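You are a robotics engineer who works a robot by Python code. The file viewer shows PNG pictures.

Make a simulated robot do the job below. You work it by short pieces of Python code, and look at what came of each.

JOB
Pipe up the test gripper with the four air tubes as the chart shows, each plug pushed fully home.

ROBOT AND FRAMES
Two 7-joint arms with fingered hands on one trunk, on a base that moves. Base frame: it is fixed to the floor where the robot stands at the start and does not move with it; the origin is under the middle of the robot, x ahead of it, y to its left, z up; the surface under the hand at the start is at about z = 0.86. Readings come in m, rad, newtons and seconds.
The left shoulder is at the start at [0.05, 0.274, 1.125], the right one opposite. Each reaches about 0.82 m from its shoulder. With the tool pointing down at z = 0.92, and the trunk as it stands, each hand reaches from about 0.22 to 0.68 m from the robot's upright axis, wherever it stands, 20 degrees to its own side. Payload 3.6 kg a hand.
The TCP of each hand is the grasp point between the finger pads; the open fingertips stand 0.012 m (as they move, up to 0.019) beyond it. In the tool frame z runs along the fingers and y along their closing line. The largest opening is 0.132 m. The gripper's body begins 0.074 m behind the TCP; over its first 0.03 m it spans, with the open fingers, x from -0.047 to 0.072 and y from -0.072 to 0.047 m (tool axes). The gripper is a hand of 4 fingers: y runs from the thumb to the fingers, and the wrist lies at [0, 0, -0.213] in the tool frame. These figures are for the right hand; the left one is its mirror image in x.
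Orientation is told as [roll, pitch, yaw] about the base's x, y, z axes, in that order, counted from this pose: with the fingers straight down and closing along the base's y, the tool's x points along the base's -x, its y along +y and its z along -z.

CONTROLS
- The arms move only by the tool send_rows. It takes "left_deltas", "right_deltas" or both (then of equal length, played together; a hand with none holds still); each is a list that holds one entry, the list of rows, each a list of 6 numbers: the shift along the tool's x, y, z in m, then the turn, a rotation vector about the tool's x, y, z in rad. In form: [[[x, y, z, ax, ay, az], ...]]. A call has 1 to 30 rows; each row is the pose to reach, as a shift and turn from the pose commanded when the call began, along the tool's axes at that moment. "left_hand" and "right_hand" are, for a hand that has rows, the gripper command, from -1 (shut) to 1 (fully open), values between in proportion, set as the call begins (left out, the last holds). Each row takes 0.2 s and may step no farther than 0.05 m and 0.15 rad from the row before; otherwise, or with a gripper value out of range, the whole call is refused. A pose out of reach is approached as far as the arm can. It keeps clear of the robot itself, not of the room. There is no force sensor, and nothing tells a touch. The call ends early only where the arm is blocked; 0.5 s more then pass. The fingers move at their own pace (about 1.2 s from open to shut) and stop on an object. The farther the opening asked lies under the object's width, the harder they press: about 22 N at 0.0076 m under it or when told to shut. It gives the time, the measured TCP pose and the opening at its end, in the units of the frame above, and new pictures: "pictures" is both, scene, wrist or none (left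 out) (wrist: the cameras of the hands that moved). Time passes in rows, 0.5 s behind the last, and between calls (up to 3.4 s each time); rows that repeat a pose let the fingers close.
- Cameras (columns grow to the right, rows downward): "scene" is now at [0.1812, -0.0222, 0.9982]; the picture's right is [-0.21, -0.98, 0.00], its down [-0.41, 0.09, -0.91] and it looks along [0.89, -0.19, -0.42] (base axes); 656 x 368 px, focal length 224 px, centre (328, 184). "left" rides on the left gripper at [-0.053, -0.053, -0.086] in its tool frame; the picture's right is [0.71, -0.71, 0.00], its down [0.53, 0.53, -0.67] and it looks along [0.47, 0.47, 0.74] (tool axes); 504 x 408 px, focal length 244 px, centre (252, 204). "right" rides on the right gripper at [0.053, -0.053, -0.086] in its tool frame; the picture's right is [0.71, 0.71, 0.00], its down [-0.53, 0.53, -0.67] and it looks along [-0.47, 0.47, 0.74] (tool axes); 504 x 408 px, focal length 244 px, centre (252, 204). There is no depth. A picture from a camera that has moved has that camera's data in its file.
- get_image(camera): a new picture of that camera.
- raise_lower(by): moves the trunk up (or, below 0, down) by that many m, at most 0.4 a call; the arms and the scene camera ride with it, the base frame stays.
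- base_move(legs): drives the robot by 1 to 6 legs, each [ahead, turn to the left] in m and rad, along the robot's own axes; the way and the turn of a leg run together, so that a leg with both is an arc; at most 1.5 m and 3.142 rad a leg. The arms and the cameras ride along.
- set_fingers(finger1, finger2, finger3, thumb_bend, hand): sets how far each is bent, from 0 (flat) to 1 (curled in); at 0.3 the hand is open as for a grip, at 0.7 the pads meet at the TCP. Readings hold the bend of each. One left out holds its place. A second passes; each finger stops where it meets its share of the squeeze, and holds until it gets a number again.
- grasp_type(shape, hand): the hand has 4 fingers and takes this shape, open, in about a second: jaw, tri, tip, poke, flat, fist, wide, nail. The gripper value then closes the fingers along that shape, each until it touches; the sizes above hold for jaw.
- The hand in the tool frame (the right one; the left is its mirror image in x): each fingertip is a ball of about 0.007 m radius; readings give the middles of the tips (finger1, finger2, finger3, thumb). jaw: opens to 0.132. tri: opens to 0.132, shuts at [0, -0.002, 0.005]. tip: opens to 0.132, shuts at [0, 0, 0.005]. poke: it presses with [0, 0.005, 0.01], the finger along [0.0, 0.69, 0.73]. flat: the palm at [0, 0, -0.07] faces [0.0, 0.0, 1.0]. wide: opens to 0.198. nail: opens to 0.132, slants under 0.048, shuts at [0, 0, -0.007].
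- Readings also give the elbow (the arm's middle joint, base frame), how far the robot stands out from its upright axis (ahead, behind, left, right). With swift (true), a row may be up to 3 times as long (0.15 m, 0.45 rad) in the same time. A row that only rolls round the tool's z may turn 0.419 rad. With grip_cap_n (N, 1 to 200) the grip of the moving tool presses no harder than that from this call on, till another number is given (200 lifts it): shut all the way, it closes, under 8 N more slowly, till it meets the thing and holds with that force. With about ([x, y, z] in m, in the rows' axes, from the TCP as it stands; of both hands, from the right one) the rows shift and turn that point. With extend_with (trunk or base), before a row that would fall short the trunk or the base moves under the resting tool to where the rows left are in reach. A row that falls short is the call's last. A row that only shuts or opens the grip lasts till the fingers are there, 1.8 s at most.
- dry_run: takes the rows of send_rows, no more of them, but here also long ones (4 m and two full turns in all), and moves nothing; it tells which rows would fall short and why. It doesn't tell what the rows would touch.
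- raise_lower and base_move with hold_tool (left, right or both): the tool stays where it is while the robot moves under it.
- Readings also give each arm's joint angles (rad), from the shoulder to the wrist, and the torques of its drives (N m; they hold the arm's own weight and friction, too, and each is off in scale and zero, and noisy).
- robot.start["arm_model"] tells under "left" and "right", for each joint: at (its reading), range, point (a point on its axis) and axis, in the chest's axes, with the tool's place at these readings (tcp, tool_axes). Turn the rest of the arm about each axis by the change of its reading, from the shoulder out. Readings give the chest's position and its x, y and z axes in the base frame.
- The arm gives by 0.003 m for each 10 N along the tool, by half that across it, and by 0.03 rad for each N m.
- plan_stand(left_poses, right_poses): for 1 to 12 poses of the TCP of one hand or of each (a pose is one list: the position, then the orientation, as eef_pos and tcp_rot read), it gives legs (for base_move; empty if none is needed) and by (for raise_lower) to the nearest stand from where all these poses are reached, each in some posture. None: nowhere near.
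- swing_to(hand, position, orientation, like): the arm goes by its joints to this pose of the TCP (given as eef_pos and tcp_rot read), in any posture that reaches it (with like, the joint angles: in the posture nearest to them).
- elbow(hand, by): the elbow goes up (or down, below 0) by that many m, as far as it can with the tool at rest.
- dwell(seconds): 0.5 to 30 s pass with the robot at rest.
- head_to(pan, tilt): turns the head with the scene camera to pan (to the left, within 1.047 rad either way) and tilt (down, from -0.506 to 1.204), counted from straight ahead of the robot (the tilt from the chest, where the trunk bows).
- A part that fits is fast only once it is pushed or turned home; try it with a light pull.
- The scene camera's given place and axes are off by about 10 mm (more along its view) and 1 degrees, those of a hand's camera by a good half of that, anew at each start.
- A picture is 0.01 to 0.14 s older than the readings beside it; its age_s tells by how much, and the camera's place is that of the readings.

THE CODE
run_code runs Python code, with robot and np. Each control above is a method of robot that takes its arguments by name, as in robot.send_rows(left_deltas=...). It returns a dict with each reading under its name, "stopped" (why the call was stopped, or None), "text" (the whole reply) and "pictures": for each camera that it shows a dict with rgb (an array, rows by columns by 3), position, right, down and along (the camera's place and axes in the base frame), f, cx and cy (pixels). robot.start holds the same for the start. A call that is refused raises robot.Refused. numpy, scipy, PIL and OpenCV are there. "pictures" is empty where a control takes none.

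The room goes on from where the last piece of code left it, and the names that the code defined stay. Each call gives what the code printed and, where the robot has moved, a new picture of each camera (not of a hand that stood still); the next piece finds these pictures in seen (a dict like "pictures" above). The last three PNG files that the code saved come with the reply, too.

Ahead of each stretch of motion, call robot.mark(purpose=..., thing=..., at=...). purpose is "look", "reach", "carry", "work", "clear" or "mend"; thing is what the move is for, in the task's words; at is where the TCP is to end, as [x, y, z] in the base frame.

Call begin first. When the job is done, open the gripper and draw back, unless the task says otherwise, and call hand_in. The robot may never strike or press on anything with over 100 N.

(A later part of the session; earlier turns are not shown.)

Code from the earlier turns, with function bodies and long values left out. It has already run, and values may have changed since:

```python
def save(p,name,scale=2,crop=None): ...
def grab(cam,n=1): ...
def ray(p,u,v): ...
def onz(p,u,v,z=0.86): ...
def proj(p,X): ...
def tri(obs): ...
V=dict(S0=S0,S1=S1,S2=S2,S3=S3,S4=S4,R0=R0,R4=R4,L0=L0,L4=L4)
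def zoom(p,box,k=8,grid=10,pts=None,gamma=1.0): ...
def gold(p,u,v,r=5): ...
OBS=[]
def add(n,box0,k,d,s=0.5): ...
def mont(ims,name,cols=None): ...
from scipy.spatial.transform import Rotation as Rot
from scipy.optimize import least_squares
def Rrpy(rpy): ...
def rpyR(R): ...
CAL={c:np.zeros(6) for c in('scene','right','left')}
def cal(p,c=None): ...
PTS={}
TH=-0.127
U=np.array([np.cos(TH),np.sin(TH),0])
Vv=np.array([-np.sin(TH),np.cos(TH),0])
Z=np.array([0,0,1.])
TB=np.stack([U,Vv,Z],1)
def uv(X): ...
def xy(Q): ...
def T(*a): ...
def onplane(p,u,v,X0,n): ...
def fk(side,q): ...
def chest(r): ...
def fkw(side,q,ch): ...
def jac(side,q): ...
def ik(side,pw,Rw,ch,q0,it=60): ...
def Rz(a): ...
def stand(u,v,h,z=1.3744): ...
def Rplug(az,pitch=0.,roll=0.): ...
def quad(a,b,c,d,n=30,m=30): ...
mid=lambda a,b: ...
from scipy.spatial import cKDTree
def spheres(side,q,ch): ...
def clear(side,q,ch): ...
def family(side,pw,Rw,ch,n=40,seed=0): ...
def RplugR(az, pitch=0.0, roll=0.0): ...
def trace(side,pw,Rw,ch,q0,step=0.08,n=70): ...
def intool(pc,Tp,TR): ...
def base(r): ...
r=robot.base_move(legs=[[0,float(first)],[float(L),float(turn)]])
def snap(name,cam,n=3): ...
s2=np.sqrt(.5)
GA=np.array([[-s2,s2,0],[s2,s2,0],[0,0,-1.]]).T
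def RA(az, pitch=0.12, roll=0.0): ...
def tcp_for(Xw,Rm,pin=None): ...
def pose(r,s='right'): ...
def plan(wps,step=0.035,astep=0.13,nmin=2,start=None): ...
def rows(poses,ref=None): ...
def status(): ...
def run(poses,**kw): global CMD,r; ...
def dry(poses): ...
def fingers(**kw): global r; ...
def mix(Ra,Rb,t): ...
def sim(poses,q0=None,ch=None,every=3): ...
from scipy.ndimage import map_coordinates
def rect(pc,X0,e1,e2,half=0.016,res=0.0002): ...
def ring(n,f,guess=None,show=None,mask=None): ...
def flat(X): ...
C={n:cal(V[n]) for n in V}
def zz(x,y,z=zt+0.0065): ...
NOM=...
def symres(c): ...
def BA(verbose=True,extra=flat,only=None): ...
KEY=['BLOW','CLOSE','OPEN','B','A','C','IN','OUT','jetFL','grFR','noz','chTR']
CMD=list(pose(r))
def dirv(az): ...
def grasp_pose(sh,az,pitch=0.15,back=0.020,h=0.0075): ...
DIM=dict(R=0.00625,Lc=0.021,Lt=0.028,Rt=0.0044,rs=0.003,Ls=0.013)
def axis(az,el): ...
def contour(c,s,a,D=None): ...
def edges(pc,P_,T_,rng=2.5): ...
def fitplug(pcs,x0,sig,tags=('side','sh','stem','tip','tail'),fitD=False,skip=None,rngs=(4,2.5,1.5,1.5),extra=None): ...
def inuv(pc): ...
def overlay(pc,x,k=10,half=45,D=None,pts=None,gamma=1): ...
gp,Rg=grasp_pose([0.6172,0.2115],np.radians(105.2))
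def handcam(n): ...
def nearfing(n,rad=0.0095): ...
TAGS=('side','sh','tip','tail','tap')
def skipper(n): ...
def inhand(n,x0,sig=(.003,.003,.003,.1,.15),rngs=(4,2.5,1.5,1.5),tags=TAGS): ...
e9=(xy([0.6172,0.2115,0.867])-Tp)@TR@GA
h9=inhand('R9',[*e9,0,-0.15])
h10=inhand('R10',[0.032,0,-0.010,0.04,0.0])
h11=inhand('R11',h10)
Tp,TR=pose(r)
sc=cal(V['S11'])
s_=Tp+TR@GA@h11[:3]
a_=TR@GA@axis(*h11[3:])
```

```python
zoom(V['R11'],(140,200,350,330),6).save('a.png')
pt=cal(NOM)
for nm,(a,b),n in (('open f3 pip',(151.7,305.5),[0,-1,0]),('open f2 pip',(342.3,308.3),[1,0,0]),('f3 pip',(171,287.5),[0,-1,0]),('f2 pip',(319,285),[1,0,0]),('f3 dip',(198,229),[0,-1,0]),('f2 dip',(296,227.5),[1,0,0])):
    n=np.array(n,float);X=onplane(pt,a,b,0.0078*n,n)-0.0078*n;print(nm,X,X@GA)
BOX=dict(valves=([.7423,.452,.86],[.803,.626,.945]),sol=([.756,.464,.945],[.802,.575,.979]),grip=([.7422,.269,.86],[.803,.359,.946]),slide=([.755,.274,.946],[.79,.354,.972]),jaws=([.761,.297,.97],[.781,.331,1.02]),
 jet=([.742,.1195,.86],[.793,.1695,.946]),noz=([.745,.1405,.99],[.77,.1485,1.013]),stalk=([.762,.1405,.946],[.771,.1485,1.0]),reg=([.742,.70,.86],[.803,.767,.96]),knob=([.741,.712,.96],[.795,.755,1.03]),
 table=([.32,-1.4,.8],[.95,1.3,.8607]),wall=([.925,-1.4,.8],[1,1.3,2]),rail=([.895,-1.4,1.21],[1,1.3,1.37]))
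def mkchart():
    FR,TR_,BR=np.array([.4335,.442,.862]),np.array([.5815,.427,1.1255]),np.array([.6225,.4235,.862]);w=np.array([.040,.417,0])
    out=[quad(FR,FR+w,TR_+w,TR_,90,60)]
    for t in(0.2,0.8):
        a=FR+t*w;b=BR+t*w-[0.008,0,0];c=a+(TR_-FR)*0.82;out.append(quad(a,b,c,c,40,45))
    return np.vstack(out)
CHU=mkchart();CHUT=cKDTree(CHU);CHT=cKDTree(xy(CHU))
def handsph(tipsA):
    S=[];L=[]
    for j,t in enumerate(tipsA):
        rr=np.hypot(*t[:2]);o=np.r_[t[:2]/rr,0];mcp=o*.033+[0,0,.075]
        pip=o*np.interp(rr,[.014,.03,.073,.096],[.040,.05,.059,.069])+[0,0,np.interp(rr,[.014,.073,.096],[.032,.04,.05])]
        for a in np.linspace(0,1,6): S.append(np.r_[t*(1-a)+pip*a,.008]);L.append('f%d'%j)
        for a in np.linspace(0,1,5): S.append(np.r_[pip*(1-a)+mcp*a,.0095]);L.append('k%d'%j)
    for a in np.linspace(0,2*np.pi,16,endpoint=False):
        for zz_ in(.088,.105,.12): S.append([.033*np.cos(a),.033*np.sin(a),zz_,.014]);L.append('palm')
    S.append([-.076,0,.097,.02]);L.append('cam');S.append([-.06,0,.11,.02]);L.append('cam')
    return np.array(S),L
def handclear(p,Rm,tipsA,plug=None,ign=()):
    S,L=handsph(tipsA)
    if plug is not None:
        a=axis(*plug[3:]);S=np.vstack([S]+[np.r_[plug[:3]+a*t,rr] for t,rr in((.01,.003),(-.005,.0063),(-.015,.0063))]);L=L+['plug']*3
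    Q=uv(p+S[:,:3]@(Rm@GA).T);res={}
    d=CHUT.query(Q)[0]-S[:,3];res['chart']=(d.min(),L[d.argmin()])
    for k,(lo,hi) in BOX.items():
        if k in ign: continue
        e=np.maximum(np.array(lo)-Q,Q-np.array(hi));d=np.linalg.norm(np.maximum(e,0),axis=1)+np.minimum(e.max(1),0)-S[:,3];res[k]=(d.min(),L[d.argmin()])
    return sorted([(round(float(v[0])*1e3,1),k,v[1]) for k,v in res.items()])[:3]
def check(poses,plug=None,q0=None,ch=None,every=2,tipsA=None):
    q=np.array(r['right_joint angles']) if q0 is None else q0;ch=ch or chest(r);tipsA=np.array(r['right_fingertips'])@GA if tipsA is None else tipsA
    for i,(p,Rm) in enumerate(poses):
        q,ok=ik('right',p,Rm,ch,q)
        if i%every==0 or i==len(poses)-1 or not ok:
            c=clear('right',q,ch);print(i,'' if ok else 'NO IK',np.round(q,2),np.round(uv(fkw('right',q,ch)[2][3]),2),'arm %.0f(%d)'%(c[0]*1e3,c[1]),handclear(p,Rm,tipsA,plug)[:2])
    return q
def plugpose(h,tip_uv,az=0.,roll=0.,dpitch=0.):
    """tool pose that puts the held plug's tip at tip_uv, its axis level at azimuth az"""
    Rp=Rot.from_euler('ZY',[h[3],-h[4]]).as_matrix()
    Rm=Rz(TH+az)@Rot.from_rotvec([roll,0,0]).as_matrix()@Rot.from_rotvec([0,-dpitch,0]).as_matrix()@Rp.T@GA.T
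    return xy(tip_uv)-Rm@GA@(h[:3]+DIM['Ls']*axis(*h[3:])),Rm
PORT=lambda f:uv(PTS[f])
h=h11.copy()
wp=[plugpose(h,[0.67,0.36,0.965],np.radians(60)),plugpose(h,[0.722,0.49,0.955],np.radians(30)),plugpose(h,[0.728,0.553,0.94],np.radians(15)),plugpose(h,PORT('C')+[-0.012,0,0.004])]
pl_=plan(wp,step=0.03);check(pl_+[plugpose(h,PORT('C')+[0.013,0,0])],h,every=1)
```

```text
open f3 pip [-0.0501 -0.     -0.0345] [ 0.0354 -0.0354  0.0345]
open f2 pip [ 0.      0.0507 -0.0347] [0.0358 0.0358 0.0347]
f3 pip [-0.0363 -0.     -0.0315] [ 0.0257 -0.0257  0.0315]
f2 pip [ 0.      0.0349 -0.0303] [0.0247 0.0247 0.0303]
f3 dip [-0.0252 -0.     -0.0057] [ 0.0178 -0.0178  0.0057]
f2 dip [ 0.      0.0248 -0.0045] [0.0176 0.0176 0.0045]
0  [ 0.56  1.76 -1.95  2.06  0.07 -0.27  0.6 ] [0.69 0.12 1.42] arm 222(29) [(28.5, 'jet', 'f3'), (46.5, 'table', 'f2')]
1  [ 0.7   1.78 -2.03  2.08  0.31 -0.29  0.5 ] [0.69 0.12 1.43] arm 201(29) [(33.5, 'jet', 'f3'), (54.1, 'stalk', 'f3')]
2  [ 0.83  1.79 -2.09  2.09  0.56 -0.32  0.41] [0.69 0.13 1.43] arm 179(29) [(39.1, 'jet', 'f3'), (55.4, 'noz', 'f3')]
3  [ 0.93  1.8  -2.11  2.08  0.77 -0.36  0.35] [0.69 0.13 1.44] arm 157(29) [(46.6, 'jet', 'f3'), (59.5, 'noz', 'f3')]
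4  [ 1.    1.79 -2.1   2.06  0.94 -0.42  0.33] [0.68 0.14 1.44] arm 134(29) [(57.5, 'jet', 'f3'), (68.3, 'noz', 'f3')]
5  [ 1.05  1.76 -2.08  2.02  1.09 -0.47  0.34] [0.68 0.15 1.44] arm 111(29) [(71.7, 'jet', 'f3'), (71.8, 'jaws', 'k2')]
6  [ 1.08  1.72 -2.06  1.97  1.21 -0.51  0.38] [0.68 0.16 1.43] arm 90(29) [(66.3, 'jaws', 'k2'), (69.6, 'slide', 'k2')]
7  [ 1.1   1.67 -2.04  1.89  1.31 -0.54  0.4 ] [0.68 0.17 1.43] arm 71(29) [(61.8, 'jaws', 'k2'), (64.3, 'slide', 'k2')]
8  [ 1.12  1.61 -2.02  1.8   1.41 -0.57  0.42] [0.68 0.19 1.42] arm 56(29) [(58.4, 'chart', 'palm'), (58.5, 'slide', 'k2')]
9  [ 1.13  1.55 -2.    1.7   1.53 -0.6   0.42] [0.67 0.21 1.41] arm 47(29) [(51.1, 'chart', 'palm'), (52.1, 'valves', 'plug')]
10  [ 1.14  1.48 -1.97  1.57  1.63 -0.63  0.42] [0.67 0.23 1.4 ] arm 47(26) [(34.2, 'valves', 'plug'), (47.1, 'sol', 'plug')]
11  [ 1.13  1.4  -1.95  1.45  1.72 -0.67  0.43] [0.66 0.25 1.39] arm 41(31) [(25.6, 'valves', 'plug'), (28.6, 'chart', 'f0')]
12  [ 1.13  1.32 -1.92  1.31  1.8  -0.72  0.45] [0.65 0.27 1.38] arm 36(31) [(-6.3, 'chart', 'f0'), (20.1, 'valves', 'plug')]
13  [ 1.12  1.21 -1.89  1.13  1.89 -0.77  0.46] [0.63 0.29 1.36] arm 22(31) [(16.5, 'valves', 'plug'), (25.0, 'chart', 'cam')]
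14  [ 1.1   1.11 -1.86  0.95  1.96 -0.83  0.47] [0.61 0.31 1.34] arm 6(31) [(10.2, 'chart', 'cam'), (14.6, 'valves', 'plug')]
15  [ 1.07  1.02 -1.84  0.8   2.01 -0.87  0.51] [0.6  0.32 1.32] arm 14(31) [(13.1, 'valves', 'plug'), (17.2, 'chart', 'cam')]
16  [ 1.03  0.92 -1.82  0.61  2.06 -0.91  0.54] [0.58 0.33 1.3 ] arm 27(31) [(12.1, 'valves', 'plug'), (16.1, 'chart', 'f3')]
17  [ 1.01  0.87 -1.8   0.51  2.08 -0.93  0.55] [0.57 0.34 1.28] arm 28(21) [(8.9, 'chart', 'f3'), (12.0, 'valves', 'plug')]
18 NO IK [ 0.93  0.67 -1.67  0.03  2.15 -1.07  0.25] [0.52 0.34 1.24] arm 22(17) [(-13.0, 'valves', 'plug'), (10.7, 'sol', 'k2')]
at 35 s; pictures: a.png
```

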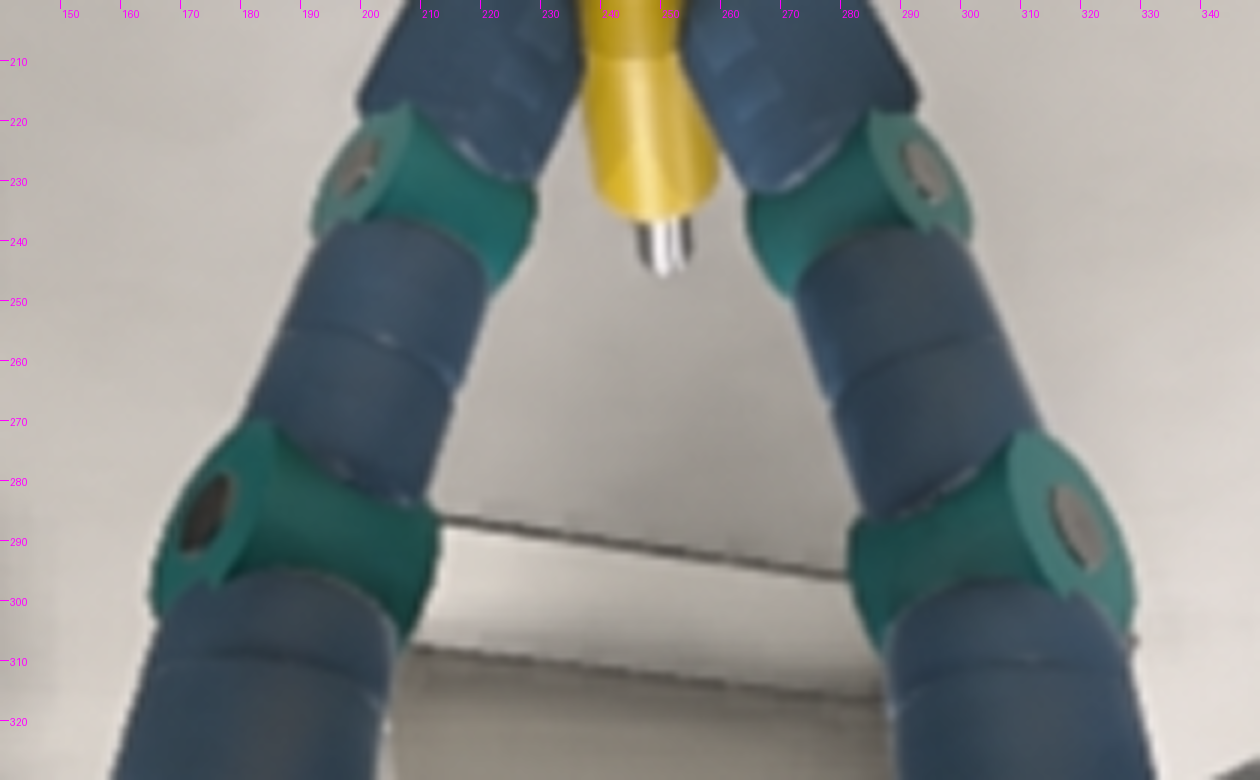

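```python
def drive(d,turn=0.,**kw):
    global r,CMD
    b0=r['robot x, y, heading'];r=robot.base_move(legs=[[float(d),float(turn)]],**kw)
    CMD=list(pose(r));print('base',base(r));status()
drive(0.15)
snap('R12','right',4);h12=inhand('R12',h11,sig=(.001,.003,.001,.1,.15));h=h12
wp=[plugpose(h,[0.70,0.395,0.96],np.radians(35)),plugpose(h,[0.73,0.45,0.958],np.radians(5)),plugpose(h,[0.732,0.555,0.95],0),plugpose(h,PORT('C')+[-0.008,0,0.002])]
pl_=plan(wp,step=0.03);check(pl_+[plugpose(h,PORT('C')+[0.013,0,0])],h,every=1);dry(pl_)
```

```text
base [0.1018 0.2329 1.539 ]
t 36.5 stopped None tcp [0.6344 0.329  0.9163] err mm [0. 0. 0.] rot [0. 0. 0.]
  q [ 0.48   1.744 -1.906  2.047 -0.061 -0.258  0.641] elbow [0.6987 0.2664 1.4112] chest z 1.377 chart/wall clr [ 0.099 25.     0.137]
  tau [2.7, 11.38, 2.06, 0.78, -0.13, -0.01, 0.11] bend [0.07, 0.64, 0.61, 0.21]
R12 shoulder mm [ 30.5   0.3 -12.3] yaw,el deg [ 2.1 -4.5] tip [ 43.4   0.7 -13.3] sd [0.7 0.1 0.6 0.7 0.5] rms 0.30
0  [ 0.48  1.76 -1.91  2.06 -0.02 -0.27  0.67] [0.7  0.26 1.41] arm 98(25) [(20.6, 'grip', 'f3'), (40.2, 'slide', 'f3')]
1  [ 0.5   1.78 -1.91  2.09  0.05 -0.28  0.71] [0.7  0.26 1.42] arm 96(25) [(26.4, 'grip', 'f3'), (42.3, 'slide', 'f3')]
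2  [ 0.52  1.81 -1.91  2.11  0.12 -0.3   0.75] [0.7  0.26 1.43] arm 93(29) [(33.2, 'grip', 'f3'), (47.4, 'slide', 'f3')]
3  [ 0.54  1.83 -1.91  2.13  0.21 -0.31  0.78] [0.69 0.26 1.43] arm 88(29) [(40.5, 'grip', 'f3'), (54.2, 'slide', 'f3')]
4  [ 0.56  1.85 -1.91  2.14  0.3  -0.33  0.81] [0.69 0.26 1.44] arm 83(29) [(48.1, 'grip', 'f3'), (61.5, 'slide', 'f3')]
5  [ 0.59  1.86 -1.91  2.15  0.4  -0.34  0.84] [0.69 0.25 1.44] arm 78(29) [(55.9, 'grip', 'f3'), (66.1, 'slide', 'k2')]
6  [ 0.61  1.87 -1.9   2.15  0.5  -0.36  0.86] [0.69 0.25 1.45] arm 73(29) [(63.2, 'slide', 'k2'), (63.7, 'grip', 'f3')]
7  [ 0.63  1.88 -1.9   2.15  0.6  -0.37  0.88] [0.69 0.25 1.45] arm 69(29) [(60.6, 'slide', 'k2'), (62.4, 'grip', 'f2')]
8  [ 0.65  1.88 -1.89  2.14  0.7  -0.39  0.91] [0.69 0.25 1.45] arm 64(29) [(58.3, 'slide', 'k2'), (60.3, 'grip', 'f2')]
9  [ 0.67  1.88 -1.88  2.13  0.79 -0.41  0.95] [0.69 0.25 1.45] arm 60(29) [(56.1, 'slide', 'k2'), (57.9, 'grip', 'f2')]
10  [ 0.69  1.87 -1.87  2.11  0.88 -0.43  0.99] [0.69 0.26 1.45] arm 57(29) [(54.0, 'slide', 'k2'), (55.5, 'grip', 'f2')]
11  [ 0.71  1.86 -1.86  2.09  0.95 -0.45  1.04] [0.69 0.26 1.45] arm 54(29) [(52.0, 'slide', 'k2'), (53.1, 'grip', 'f2')]
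12  [ 0.73  1.84 -1.84  2.05  1.05 -0.48  1.08] [0.69 0.27 1.44] arm 51(29) [(51.2, 'slide', 'k2'), (52.4, 'grip', 'f2')]
13  [ 0.76  1.81 -1.82  2.    1.15 -0.52  1.11] [0.69 0.28 1.44] arm 39(31) [(38.4, 'valves', 'plug'), (41.2, 'chart', 'cam')]
14  [ 0.79  1.77 -1.8   1.94  1.25 -0.56  1.15] [0.69 0.29 1.43] arm 28(31) [(17.4, 'chart', 'f0'), (23.8, 'valves', 'plug')]
15  [ 0.82  1.73 -1.78  1.88  1.33 -0.6   1.19] [0.69 0.3  1.42] arm 27(31) [(14.8, 'chart', 'f0'), (16.5, 'valves', 'plug')]
16  [ 0.85  1.67 -1.76  1.81  1.4  -0.65  1.16] [0.69 0.31 1.41] arm 23(31) [(15.2, 'valves', 'plug'), (24.5, 'sol', 'plug')]
17  [ 0.89  1.6  -1.73  1.71  1.47 -0.7   1.13] [0.69 0.33 1.4 ] arm 10(31) [(13.7, 'chart', 'cam'), (14.4, 'valves', 'plug')]
18  [ 0.91  1.53 -1.71  1.62  1.53 -0.74  1.11] [0.68 0.35 1.39] arm 22(31) [(13.2, 'valves', 'plug'), (24.6, 'chart', 'cam')]
19  [ 0.92  1.49 -1.71  1.57  1.55 -0.75  1.1 ] [0.68 0.36 1.38] arm 24(31) [(10.4, 'valves', 'plug'), (20.6, 'chart', 'f3')]
20  [ 0.88  1.42 -1.71  1.49  1.56 -0.71  1.08] [0.68 0.37 1.36] arm 35(31) [(8.5, 'valves', 'plug'), (14.0, 'chart', 'f3')]
21  [ 0.86  1.38 -1.72  1.44  1.57 -0.68  1.07] [0.67 0.38 1.35] arm 34(31) [(8.0, 'valves', 'plug'), (10.7, 'chart', 'f3')]
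22  [ 0.83  1.38 -1.7   1.36  1.65 -0.68  0.96] [0.67 0.37 1.35] arm 44(31) [(-13.0, 'valves', 'plug'), (10.7, 'sol', 'k2')]
every row is in reach
right fingertips at the last pose, as now bent (base frame): [[0.7, 0.546, 0.919], [0.767, 0.476, 0.907], [0.765, 0.456, 0.905], [0.677, 0.414, 0.92]]
at 36 s; pictures: scene, right, left
```

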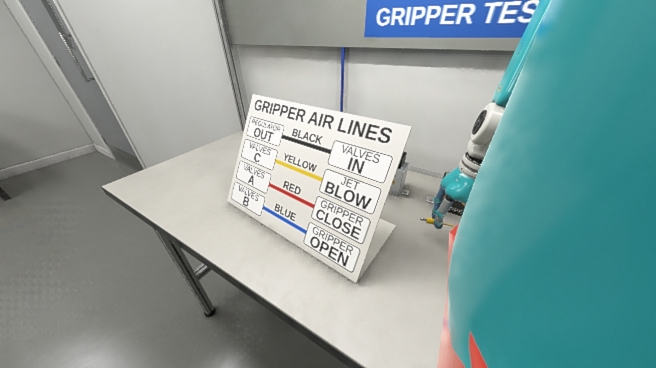

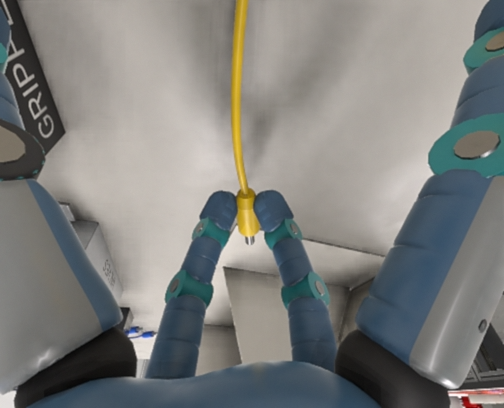

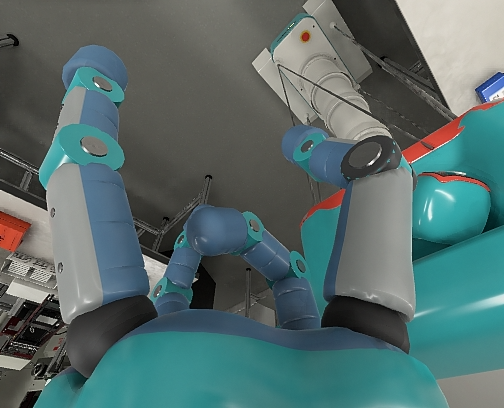

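```python
wp=[plugpose(h,[0.705,0.395,0.96],np.radians(35)),plugpose(h,[0.736,0.45,0.962],np.radians(5)),plugpose(h,[0.737,0.55,0.958],0),plugpose(h,PORT('C')+[-0.009,0,0.002])]
pl_=plan(wp,step=0.028);check(pl_,h,every=4)
run(pl_)
snap('R13','right',6);C['R13']=cal(V['R13'])
h13=inhand('R13',h,sig=(.0007,.003,.0007,.1,.1))
save(V['R13'],'a.png',2.5)
overlay(handcam('R13'),h13,10,55,pts=proj(C['R13'],[PTS[f] for f in('A','C','IN')])).save('b.png')
```

```text
0  [ 0.48  1.76 -1.9   2.06 -0.02 -0.27  0.67] [0.7  0.26 1.41] arm 98(25) [(20.3, 'grip', 'f3'), (40.1, 'slide', 'f3')]
4  [ 0.57  1.84 -1.91  2.13  0.31 -0.32  0.81] [0.69 0.26 1.44] arm 84(29) [(46.5, 'grip', 'f3'), (60.0, 'slide', 'f3')]
8  [ 0.66  1.88 -1.89  2.13  0.74 -0.39  0.9 ] [0.69 0.25 1.45] arm 66(29) [(53.6, 'slide', 'k2'), (55.5, 'grip', 'f2')]
12  [ 0.75  1.84 -1.84  2.02  1.12 -0.48  1.05] [0.69 0.27 1.44] arm 54(31) [(46.0, 'valves', 'plug'), (48.6, 'slide', 'k2')]
16  [ 0.87  1.66 -1.75  1.77  1.45 -0.67  1.12] [0.69 0.32 1.41] arm 22(31) [(14.9, 'valves', 'plug'), (18.0, 'sol', 'plug')]
20  [ 0.88  1.42 -1.72  1.48  1.57 -0.7   1.08] [0.68 0.37 1.36] arm 35(31) [(7.8, 'valves', 'plug'), (14.4, 'chart', 'f3')]
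21  [ 0.86  1.38 -1.72  1.44  1.57 -0.68  1.08] [0.67 0.38 1.35] arm 34(31) [(9.0, 'valves', 'plug'), (10.0, 'chart', 'f3')]
t 41.3 stopped None tcp [0.6891 0.5608 0.9152] err mm [ 0.1  0.8 -1.1] rot [ 0.0014  0.0005 -0.0027]
  q [ 0.827  1.386 -1.674  1.442  1.548 -0.695  1.082] elbow [0.6734 0.3728 1.3501] chest z 1.3781 chart/wall clr [ 0.033 31.     0.152]
  tau [9.51, 10.91, 4.13, -0.61, -0.09, 0.07, 0.08] bend [0.07, 0.64, 0.62, 0.21]
R13 shoulder mm [ 30.8   1.1 -12.3] yaw,el deg [ 4.  -3.7] tip [ 43.8   2.  -13.1] sd [0.6 0.1 0.5 0.8 0.5] rms 0.28
at 41 s; pictures: scene, right, a.png, b.png
```

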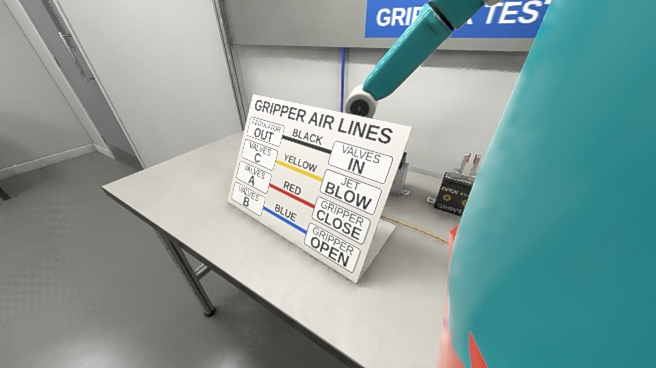

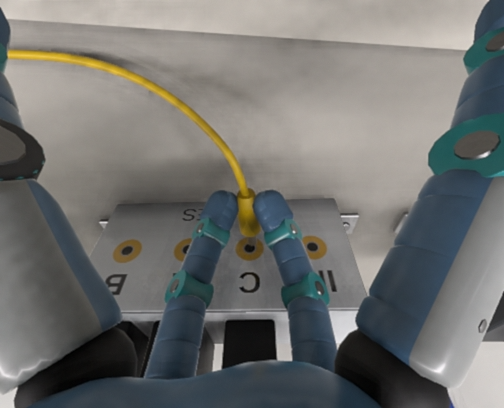

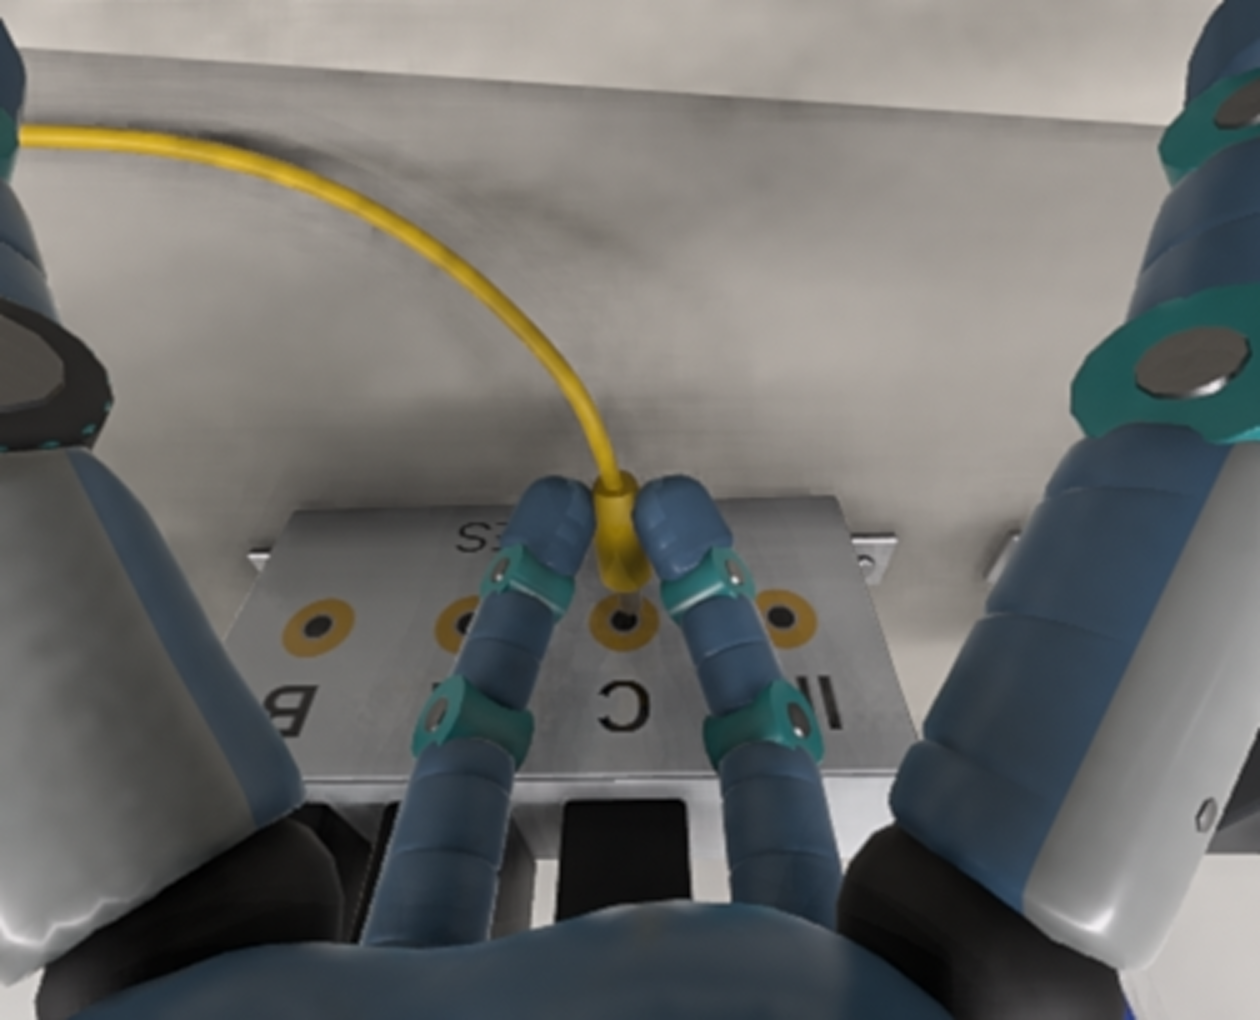

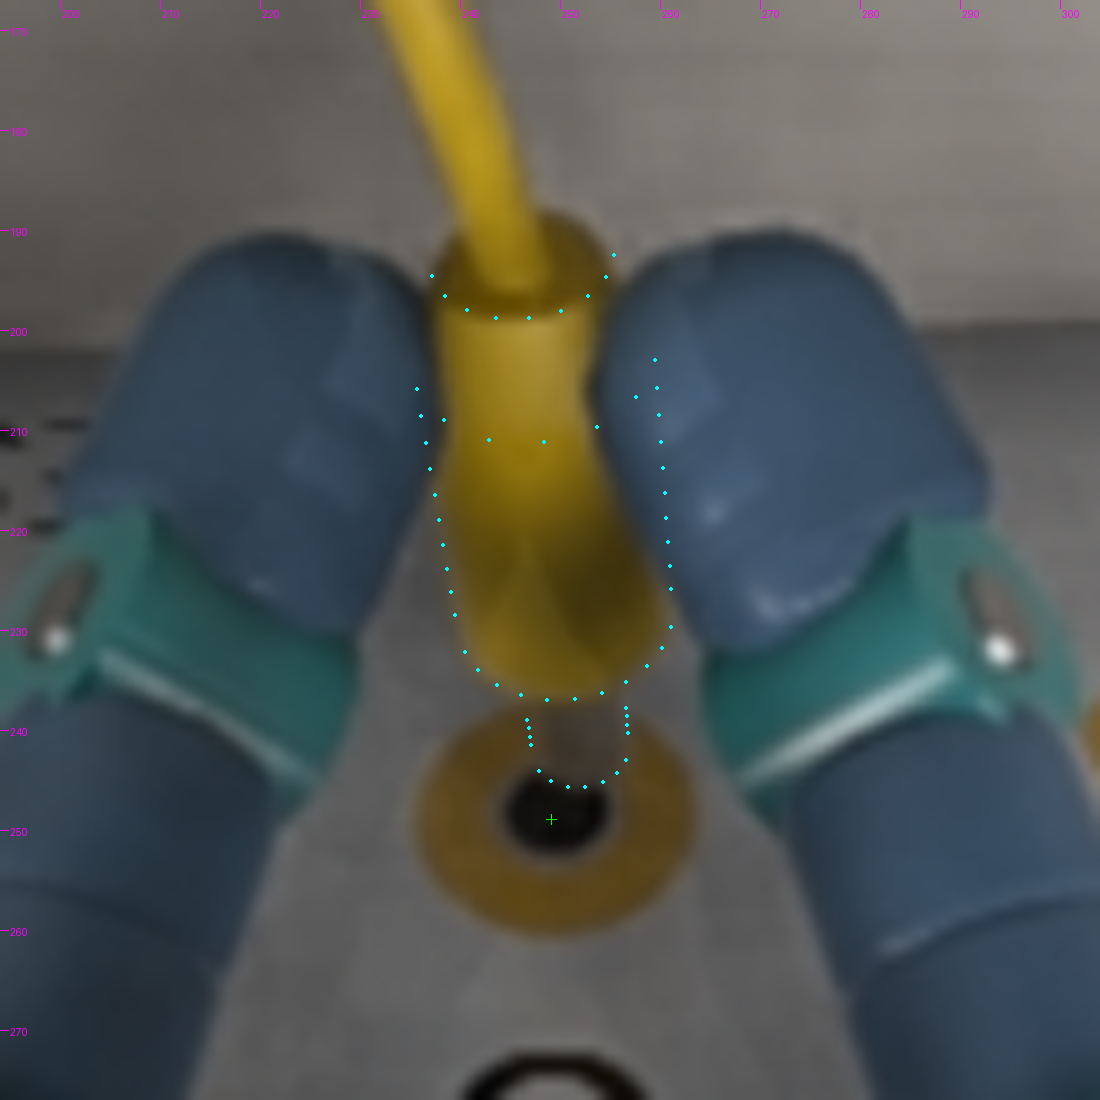

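```python
def ring(n,f,guess=None,mask=None,thr=14):
    pc=cal(V[n]);X0=PTS[f].copy() if guess is None else onplane(pc,*guess,PTS[f],U)
    im=pc['rgb'].astype(float);gch=im[...,0]-im[...,2]
    for it in range(3):
        ang=np.linspace(0,2*np.pi,72,endpoint=False);rad=np.arange(0.006,0.0125,0.0001)
        Q=X0+rad[None,:,None]*(np.cos(ang)[:,None,None]*Vv+np.sin(ang)[:,None,None]*Z);px=proj(pc,Q)
        G=map_coordinates(gch,[px[...,1]-.5,px[...,0]-.5],order=3,mode='nearest');Pp=[]
        for a,g in zip(ang,G):
            hi=np.median(g[5:20]);lo=np.median(g[-12:]);th=(hi+lo)/2;j=np.nonzero(g[12:]<th)[0]
            if hi-lo>thr and hi>thr and len(j) and j[0]>0 and (mask is None or mask(np.degrees(a))):
                j=j[0]+12;rr=rad[j-1]+0.0001*(g[j-1]-th)/(g[j-1]-g[j]);Pp.append([rr*np.cos(a),rr*np.sin(a)])
        Pp=np.array(Pp)
        s=least_squares(lambda x:np.r_[np.hypot(*(Pp-x[:2]).T)-x[2],(x[2]-0.009)*1.5],[0,0,.009],loss='cauchy',f_scale=0.00015,x_scale=1e-3)
        X0=X0+s.x[0]*Vv+s.x[1]*Z
    print(n,f,'px',np.round(proj(pc,X0),2),'R %.2f mad %.2f n %d'%(s.x[2]*1e3,np.median(np.abs(s.fun))*1e3,len(Pp)),'off mm',np.round(uv(X0-PTS[f])*1e3,2))
    return proj(pc,X0)
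def addring(n,f,s=0.2,**kw):
    q=ring(n,f,**kw);OBS[:]=[o for o in OBS if not(o[0]==n and o[1]==f)];OBS.append((n,f,q[0],q[1],s));return q
addring('R13','B');addring('R13','C',mask=lambda a:not 215<a<335);addring('R13','IN',mask=lambda a:a<120 or a>250);addring('R13','A',0.5,mask=lambda a:120<a<270)
add('R13',(0,0),2.5,dict(vFR=(295,511),vFL=(835,496)),0.6)
BA(only=KEY+['vFR','vFL'])
def rel(n,f,h):
    """tip minus port, in bench axes, both from this one picture"""
    Tp,TR=pose(V[n]['r']);RH=TR@GA;hc=handcam(n);pc=C[n]
    Rc=np.stack([pc['right'],pc['down'],pc['along']],1);Rh=np.stack([hc['right'],hc['down'],hc['along']],1)
    W=lambda x:pc['position']+Rc@Rh.T@(x-hc['position'])
    a=axis(*h[3:]);tip=W(h[:3]+DIM['Ls']*a);aw=uv(Rc@Rh.T@a);d=uv(tip-PTS[f])
    print('tip-port mm',np.round(d*1e3,2),'plug yaw,el deg',np.round(np.degrees([np.arctan2(aw[1],aw[0]),np.arcsin(aw[2])]),1))
    return d,aw,tip
d,aw,tipw=rel('R13','C',h13)
```

```text
R13 B px [127.53 250.83] R 9.00 mad 0.03 n 72 off mm [-0.    0.03 -0.32]
R13 C px [249.73 248.1 ] R 9.08 mad 0.04 n 49 off mm [-0.    0.4  -0.63]
R13 IN px [312.36 247.11] R 8.91 mad 0.02 n 46 off mm [ 0.    0.75 -0.43]
R13 A px [187.92 249.59] R 8.94 mad 0.03 n 29 off mm [-0.    0.28 -0.37]
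R0 rms 0.18 [-0.4 -0.   0.2  0.4 -0.6 -0. ] []
R13 rms 0.08 [-0.1  0.1  0.1 -0.1 -0.   0.1] []
R4 rms 0.31 [ 0.1  0.1  0.1 -0.4  0.3  0.2] []
R7 rms 0.13 [ 0.2 -0.5 -0.4  0.4  0.3  0.1] []
sym [ 0.3 -0.9  0.9  0.6 -0.3  1.6  0.8  0.5  0.5 -1.2 -2.2 -1.4  0.3  0.8 -0.3  0.6]
scene [ 0.0015  0.0029  0.0058  0.0254 -0.0047  0.0057] [0.0005 0.0006 0.0004 0.0013 0.0011 0.0008]
right [ 0.0033  0.001   0.0033  0.0105 -0.0089 -0.0056] [0.0002 0.0005 0.0007 0.0011 0.0012 0.0014]
A [0.742  0.5195 0.9043] [0.0006 0.0005 0.0006]
B [0.742  0.4797 0.9043] [0.0006 0.0006 0.0006]
BLOW [0.7418 0.1449 0.9043] [0.0006 0.0005 0.0006]
C [0.7419 0.5596 0.9043] [0.0007 0.0005 0.0006]
CLOSE [0.7419 0.2927 0.9043] [0.0005 0.0005 0.0006]
IN [0.742  0.5995 0.9043] [0.0008 0.0005 0.0006]
OPEN [0.7419 0.3365 0.9043] [0.0005 0.0005 0.0006]
chTR [0.5812 0.4273 1.1254] [0.0017 0.0013 0.0009]
grFR [0.7427 0.2699 0.861 ] [0.001 0.001 0.001]
jetFL [0.7424 0.1689 0.8609] [0.0008 0.0006 0.0009]
noz [0.7482 0.1449 1.009 ] [0.0028 0.0008 0.001 ]
vFL [0.7403 0.6223 0.8626] [0.0017 0.0009 0.0016]
vFR [0.7442 0.4546 0.8593] [0.0012 0.0012 0.0013]
tip-port mm [-8.47  1.83  0.95] plug yaw,el deg [1.7 0.7]
at 41 s; pictures: none, as the robot has not moved
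```

```python
def aligned(d,aw,tipw,depth,off=(0,0),yaw=0.,el=0.,keep_el=False):
    """commanded pose that takes the tip from its measured place to the given depth on the port's axis"""
    az0=np.arctan2(aw[1],aw[0]);el0=np.arcsin(aw[2])
    Rc=Rz(yaw-az0)
    if not keep_el: Rc=Rot.from_rotvec(Vv*(el0-el)).as_matrix()@Rc
    tipc=BASE[0]+BASE[1]@GA@(HH[:3]+DIM['Ls']*axis(*HH[3:]))
    tgt=tipc+xy(np.array([depth,off[0],off[1]])-d)
    return tgt+Rc@(BASE[0]-tipc),Rc@BASE[1]
BASE=[CMD[0].copy(),CMD[1].copy()];HH=h13
robot.mark(purpose="work",thing="yellow plug into VALVES C",at=aligned(d,aw,tipw,0.013)[0].tolist())
run([aligned(d,aw,tipw,x) for x in(-0.006,-0.004,-0.002,0.0,0.002)])
def look(n,f,h,sig=(.0007,.003,.0007,.1,.1),tags=TAGS,rings=(),k=10):
    snap(n,'right',5);C[n]=cal(V[n]);h2=inhand(n,h,sig=sig,tags=tags,rngs=(3,2,1.5,1.5))
    # shift this view's camera so that the visible rings sit where they are known to be
    if rings:
        px=[ring(n,g,mask=m) for g,m in rings];X=np.array([PTS[g] for g,m in rings]);c0=CAL['right']
        s=least_squares(lambda x:np.r_[(proj(cal(V[n],c0+x),X)-px).ravel()/0.15,x/[.0005,.0005,.0005,.001,.001,.001]],np.zeros(6),x_scale=1e-3)
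        C[n]=cal(V[n],c0+s.x);print('view shift',np.round(s.x*1e3,2))
    o=rel(n,f,h2);print('tips',np.round(np.array(r['right_fingertips'])[1:3]@GA*1e3,1).tolist())
    overlay(handcam(n),h2,k,50,pts=proj(C[n],[PTS[f]]),gamma=0.75).save('a.png');return (h2,)+o
RB=('B',None);RIN=('IN',lambda a:a<110 or a>260)
h14,d2,aw2,tip2=look('R14','C',h13,rings=[RB,RIN],tags=('side','sh','tail','tap'))
```

```text
t 42.6 stopped None tcp [0.6974 0.5613 0.915 ] err mm [-2.2  1.7 -0.9] rot [-0.0029 -0.0019  0.0027]
  q [ 0.813  1.384 -1.656  1.398  1.607 -0.703  1.03 ] elbow [0.6777 0.3723 1.3466] chest z 1.3781 chart/wall clr [ 0.04  31.     0.149]
  tau [8.47, 12.3, 4.22, -3.03, -0.45, -0.17, 0.03] bend [0.07, 0.64, 0.62, 0.21]
R14 shoulder mm [ 31.2   0.7 -11.8] yaw,el deg [3.4 0. ] tip [ 44.2   1.5 -11.8] sd [0.7 0.2 0.6 1.3 0.8] rms 0.25
R14 B px [125.4  244.86] R 8.88 mad 0.02 n 72 off mm [0.   0.69 0.41]
R14 IN px [316.81 238.8 ] R 8.84 mad 0.03 n 41 off mm [-0.   -0.58  0.  ]
view shift [ 0.22 -0.29 -1.25  0.14  0.07  1.27]
tip-port mm [ 0.67 -0.    1.7 ] plug yaw,el deg [-0.4  4. ]
tips [[8.7, 8.4, -9.4], [10.9, -11.3, -11.2]]
at 43 s; pictures: scene, right, a.png
```

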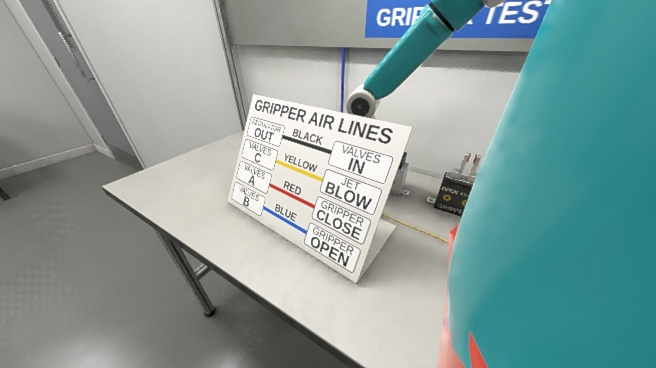

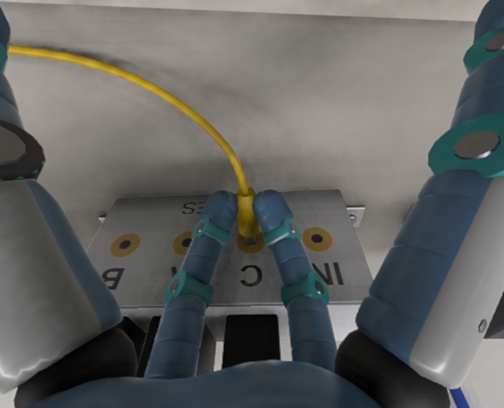

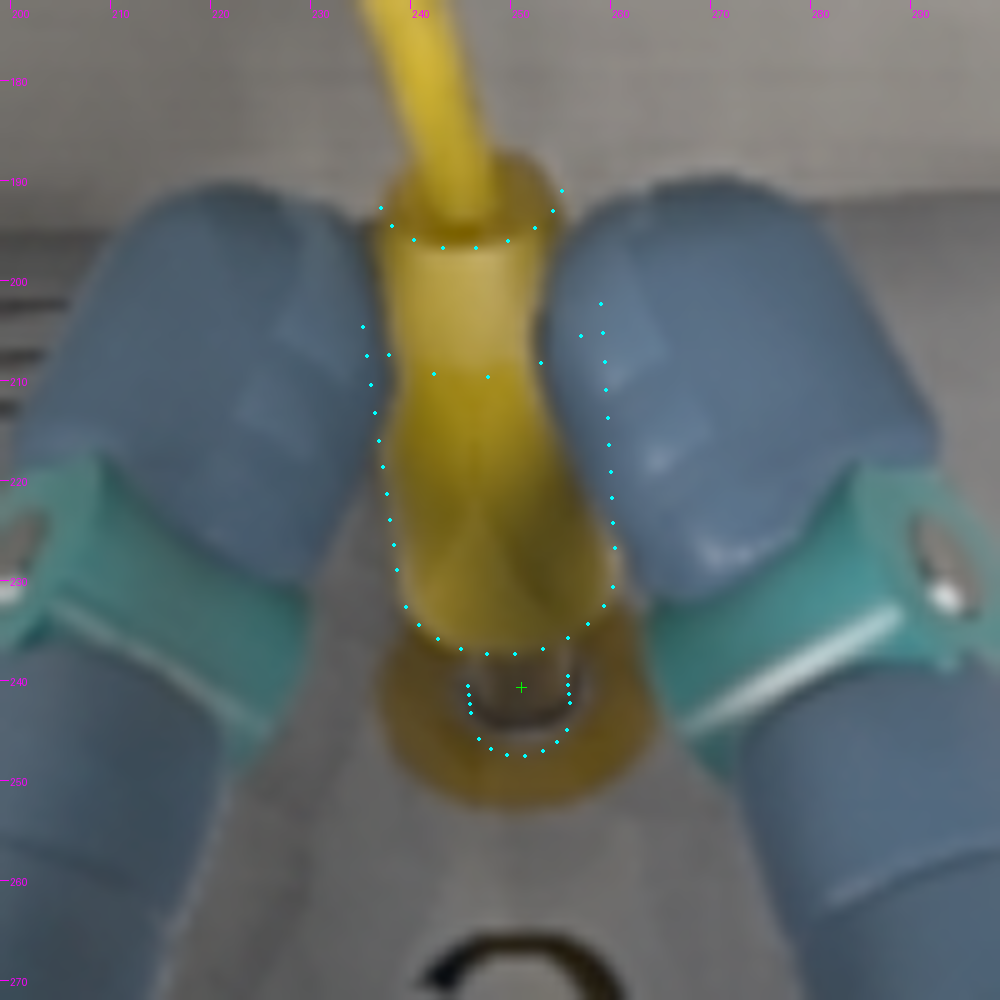

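```python
def force(r1,r0,verbose=True):
    q=np.array(r1['right_joint angles']);p,Rm,pts,ax=fk('right',q);Rc=chest(r1)[1]
    pt_=p+Rm@GA@np.array([0.03,0,-0.012]);J=(np.cross(ax,pt_-pts)@Rc.T)@TB
    dt=np.array(r1['right_joint torques'])-np.array(r0['right_joint torques'])
    w=1/np.array([1.,1,.6,.6,.1,.1,.1]);F=np.linalg.lstsq(J*w[:,None],dt*w,rcond=None)[0]
    print('force by the hand (u,v,z) N',np.round(F,1),'resid',np.round(dt-J@F,2));return J
print(force(r,V['R13']['r']))
print(uv(C['R14']['position']-C['R13']['position'])*1e3, uv(np.array(r['right_eef_pos'])-V['R13']['r']['right_eef_pos'])*1e3)
```

```text
force by the hand (u,v,z) N [ 3.  -0.4  0.5] resid [-0.71 -0.47  0.6  -1.05  0.07 -0.02 -0.06]
[[-0.0796  0.5729  0.3102]
 [ 0.5403 -0.1454  0.297 ]
 [-0.1359  0.4385  0.1774]
 [-0.4466 -0.0606 -0.0809]
 [-0.1428 -0.049  -0.0283]
 [-0.0398  0.2212 -0.0107]
 [-0.0019 -0.0299 -0.    ]]
[9.6846 2.6417 0.3053] [ 8.3091  0.4561 -0.2   ]
at 43 s; pictures: none, as the robot has not moved
```

```python
run([aligned(d,aw,tipw,x,off=(0,0.0003)) for x in(0.004,0.006,0.008)])
force(r,V['R13']['r'])
h15,d2,aw2,tip2=look('R15','C',h14,rings=[RB,RIN],tags=('side','sh','tail','tap'))
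```

```text
t 43.6 stopped None tcp [0.7011 0.56   0.9145] err mm [-4.5  0.5 -1.7] rot [-0.002   0.0016  0.0026]
  q [ 0.841  1.389 -1.698  1.391  1.646 -0.689  1.002] elbow [0.6736 0.3733 1.3492] chest z 1.3755 chart/wall clr [ 0.042 31.     0.147]
  tau [8.22, 13.41, 3.9, -4.55, -0.88, -0.28, -0.01] bend [0.07, 0.65, 0.61, 0.3]
force by the hand (u,v,z) N [ 6.1 -0.5  0.5] resid [-0.72 -0.97  0.74 -1.21  0.06 -0.04 -0.09]
R15 shoulder mm [ 30.9   0.9 -12. ] yaw,el deg [4.3 2.1] tip [ 43.9   1.8 -11.6] sd [0.6 0.2 0.5 1.3 0.8] rms 0.22
R15 B px [123.02 241.59] R 8.94 mad 0.03 n 72 off mm [0.   0.47 1.04]
R15 IN px [317.99 235.13] R 8.90 mad 0.02 n 41 off mm [-0.    0.02  0.67]
view shift [-0.1  -0.57  0.1   0.41  0.09  1.16]
tip-port mm [3.95 0.17 1.92] plug yaw,el deg [0.6 5.8]
tips [[8.8, 8.6, -8.2], [10.9, -11.3, -11.2]]
at 44 s; pictures: scene, right, a.png
```

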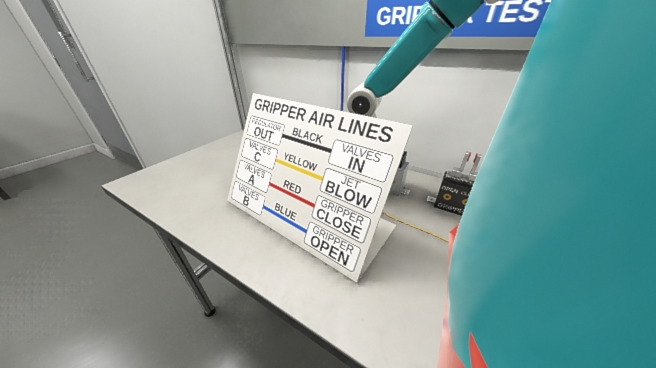

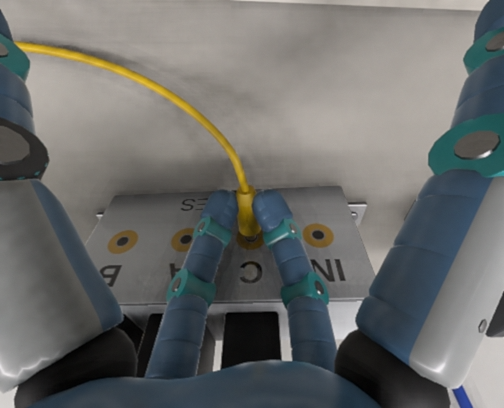

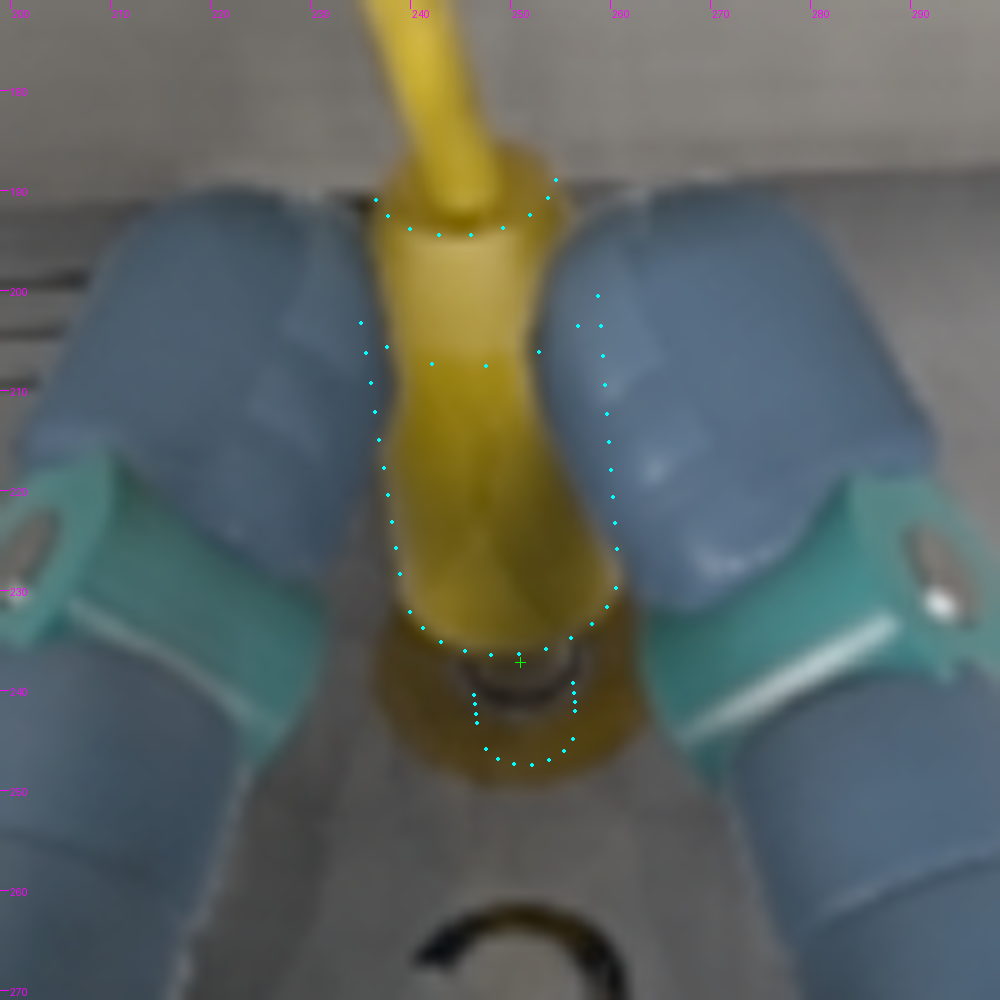

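```python
run([aligned(d,aw,tipw,x,off=(0,zz_)) for x,zz_ in((0.0095,0.0018),(0.012,0.0025),(0.014,0.0025),(0.016,0.0025))])
force(r,V['R13']['r'])
h16,d2,aw2,tip2=look('R16','C',h15,rings=[RB,RIN],tags=('side','sh','tail','tap'))
```

```text
t 44.7 stopped None tcp [0.708  0.5607 0.9165] err mm [-5.6  1.2 -1.9] rot [-0.0039  0.0053  0.0014]
  q [ 0.836  1.391 -1.686  1.368  1.676 -0.698  0.96 ] elbow [0.6719 0.3702 1.348 ] chest z 1.3756 chart/wall clr [ 0.047 31.     0.145]
  tau [8.41, 14.3, 3.49, -5.88, -1.37, -0.02, -0.01] bend [0.07, 0.65, 0.62, 0.16]
force by the hand (u,v,z) N [ 9.3  0.7 -1.3] resid [-0.38 -1.1   0.56 -1.18  0.05 -0.03 -0.05]
R16 shoulder mm [ 30.9   1.2 -12.1] yaw,el deg [8.4 4.4] tip [ 43.7   3.1 -11.1] sd [0.7 0.2 0.6 1.9 2. ] rms 0.24
R16 B px [119.37 232.28] R 8.87 mad 0.03 n 72 off mm [0.   0.97 2.16]
R16 IN px [317.31 225.58] R 8.83 mad 0.03 n 41 off mm [-0.   -0.71  1.9 ]
view shift [ 0.21 -1.45 -0.52  0.86  0.09  0.82]
tip-port mm [9.78 2.07 4.82] plug yaw,el deg [4.8 7.9]
tips [[8.5, 8.8, -8.6], [10.3, -10.5, -11.0]]
at 45 s; pictures: scene, right, a.png
```

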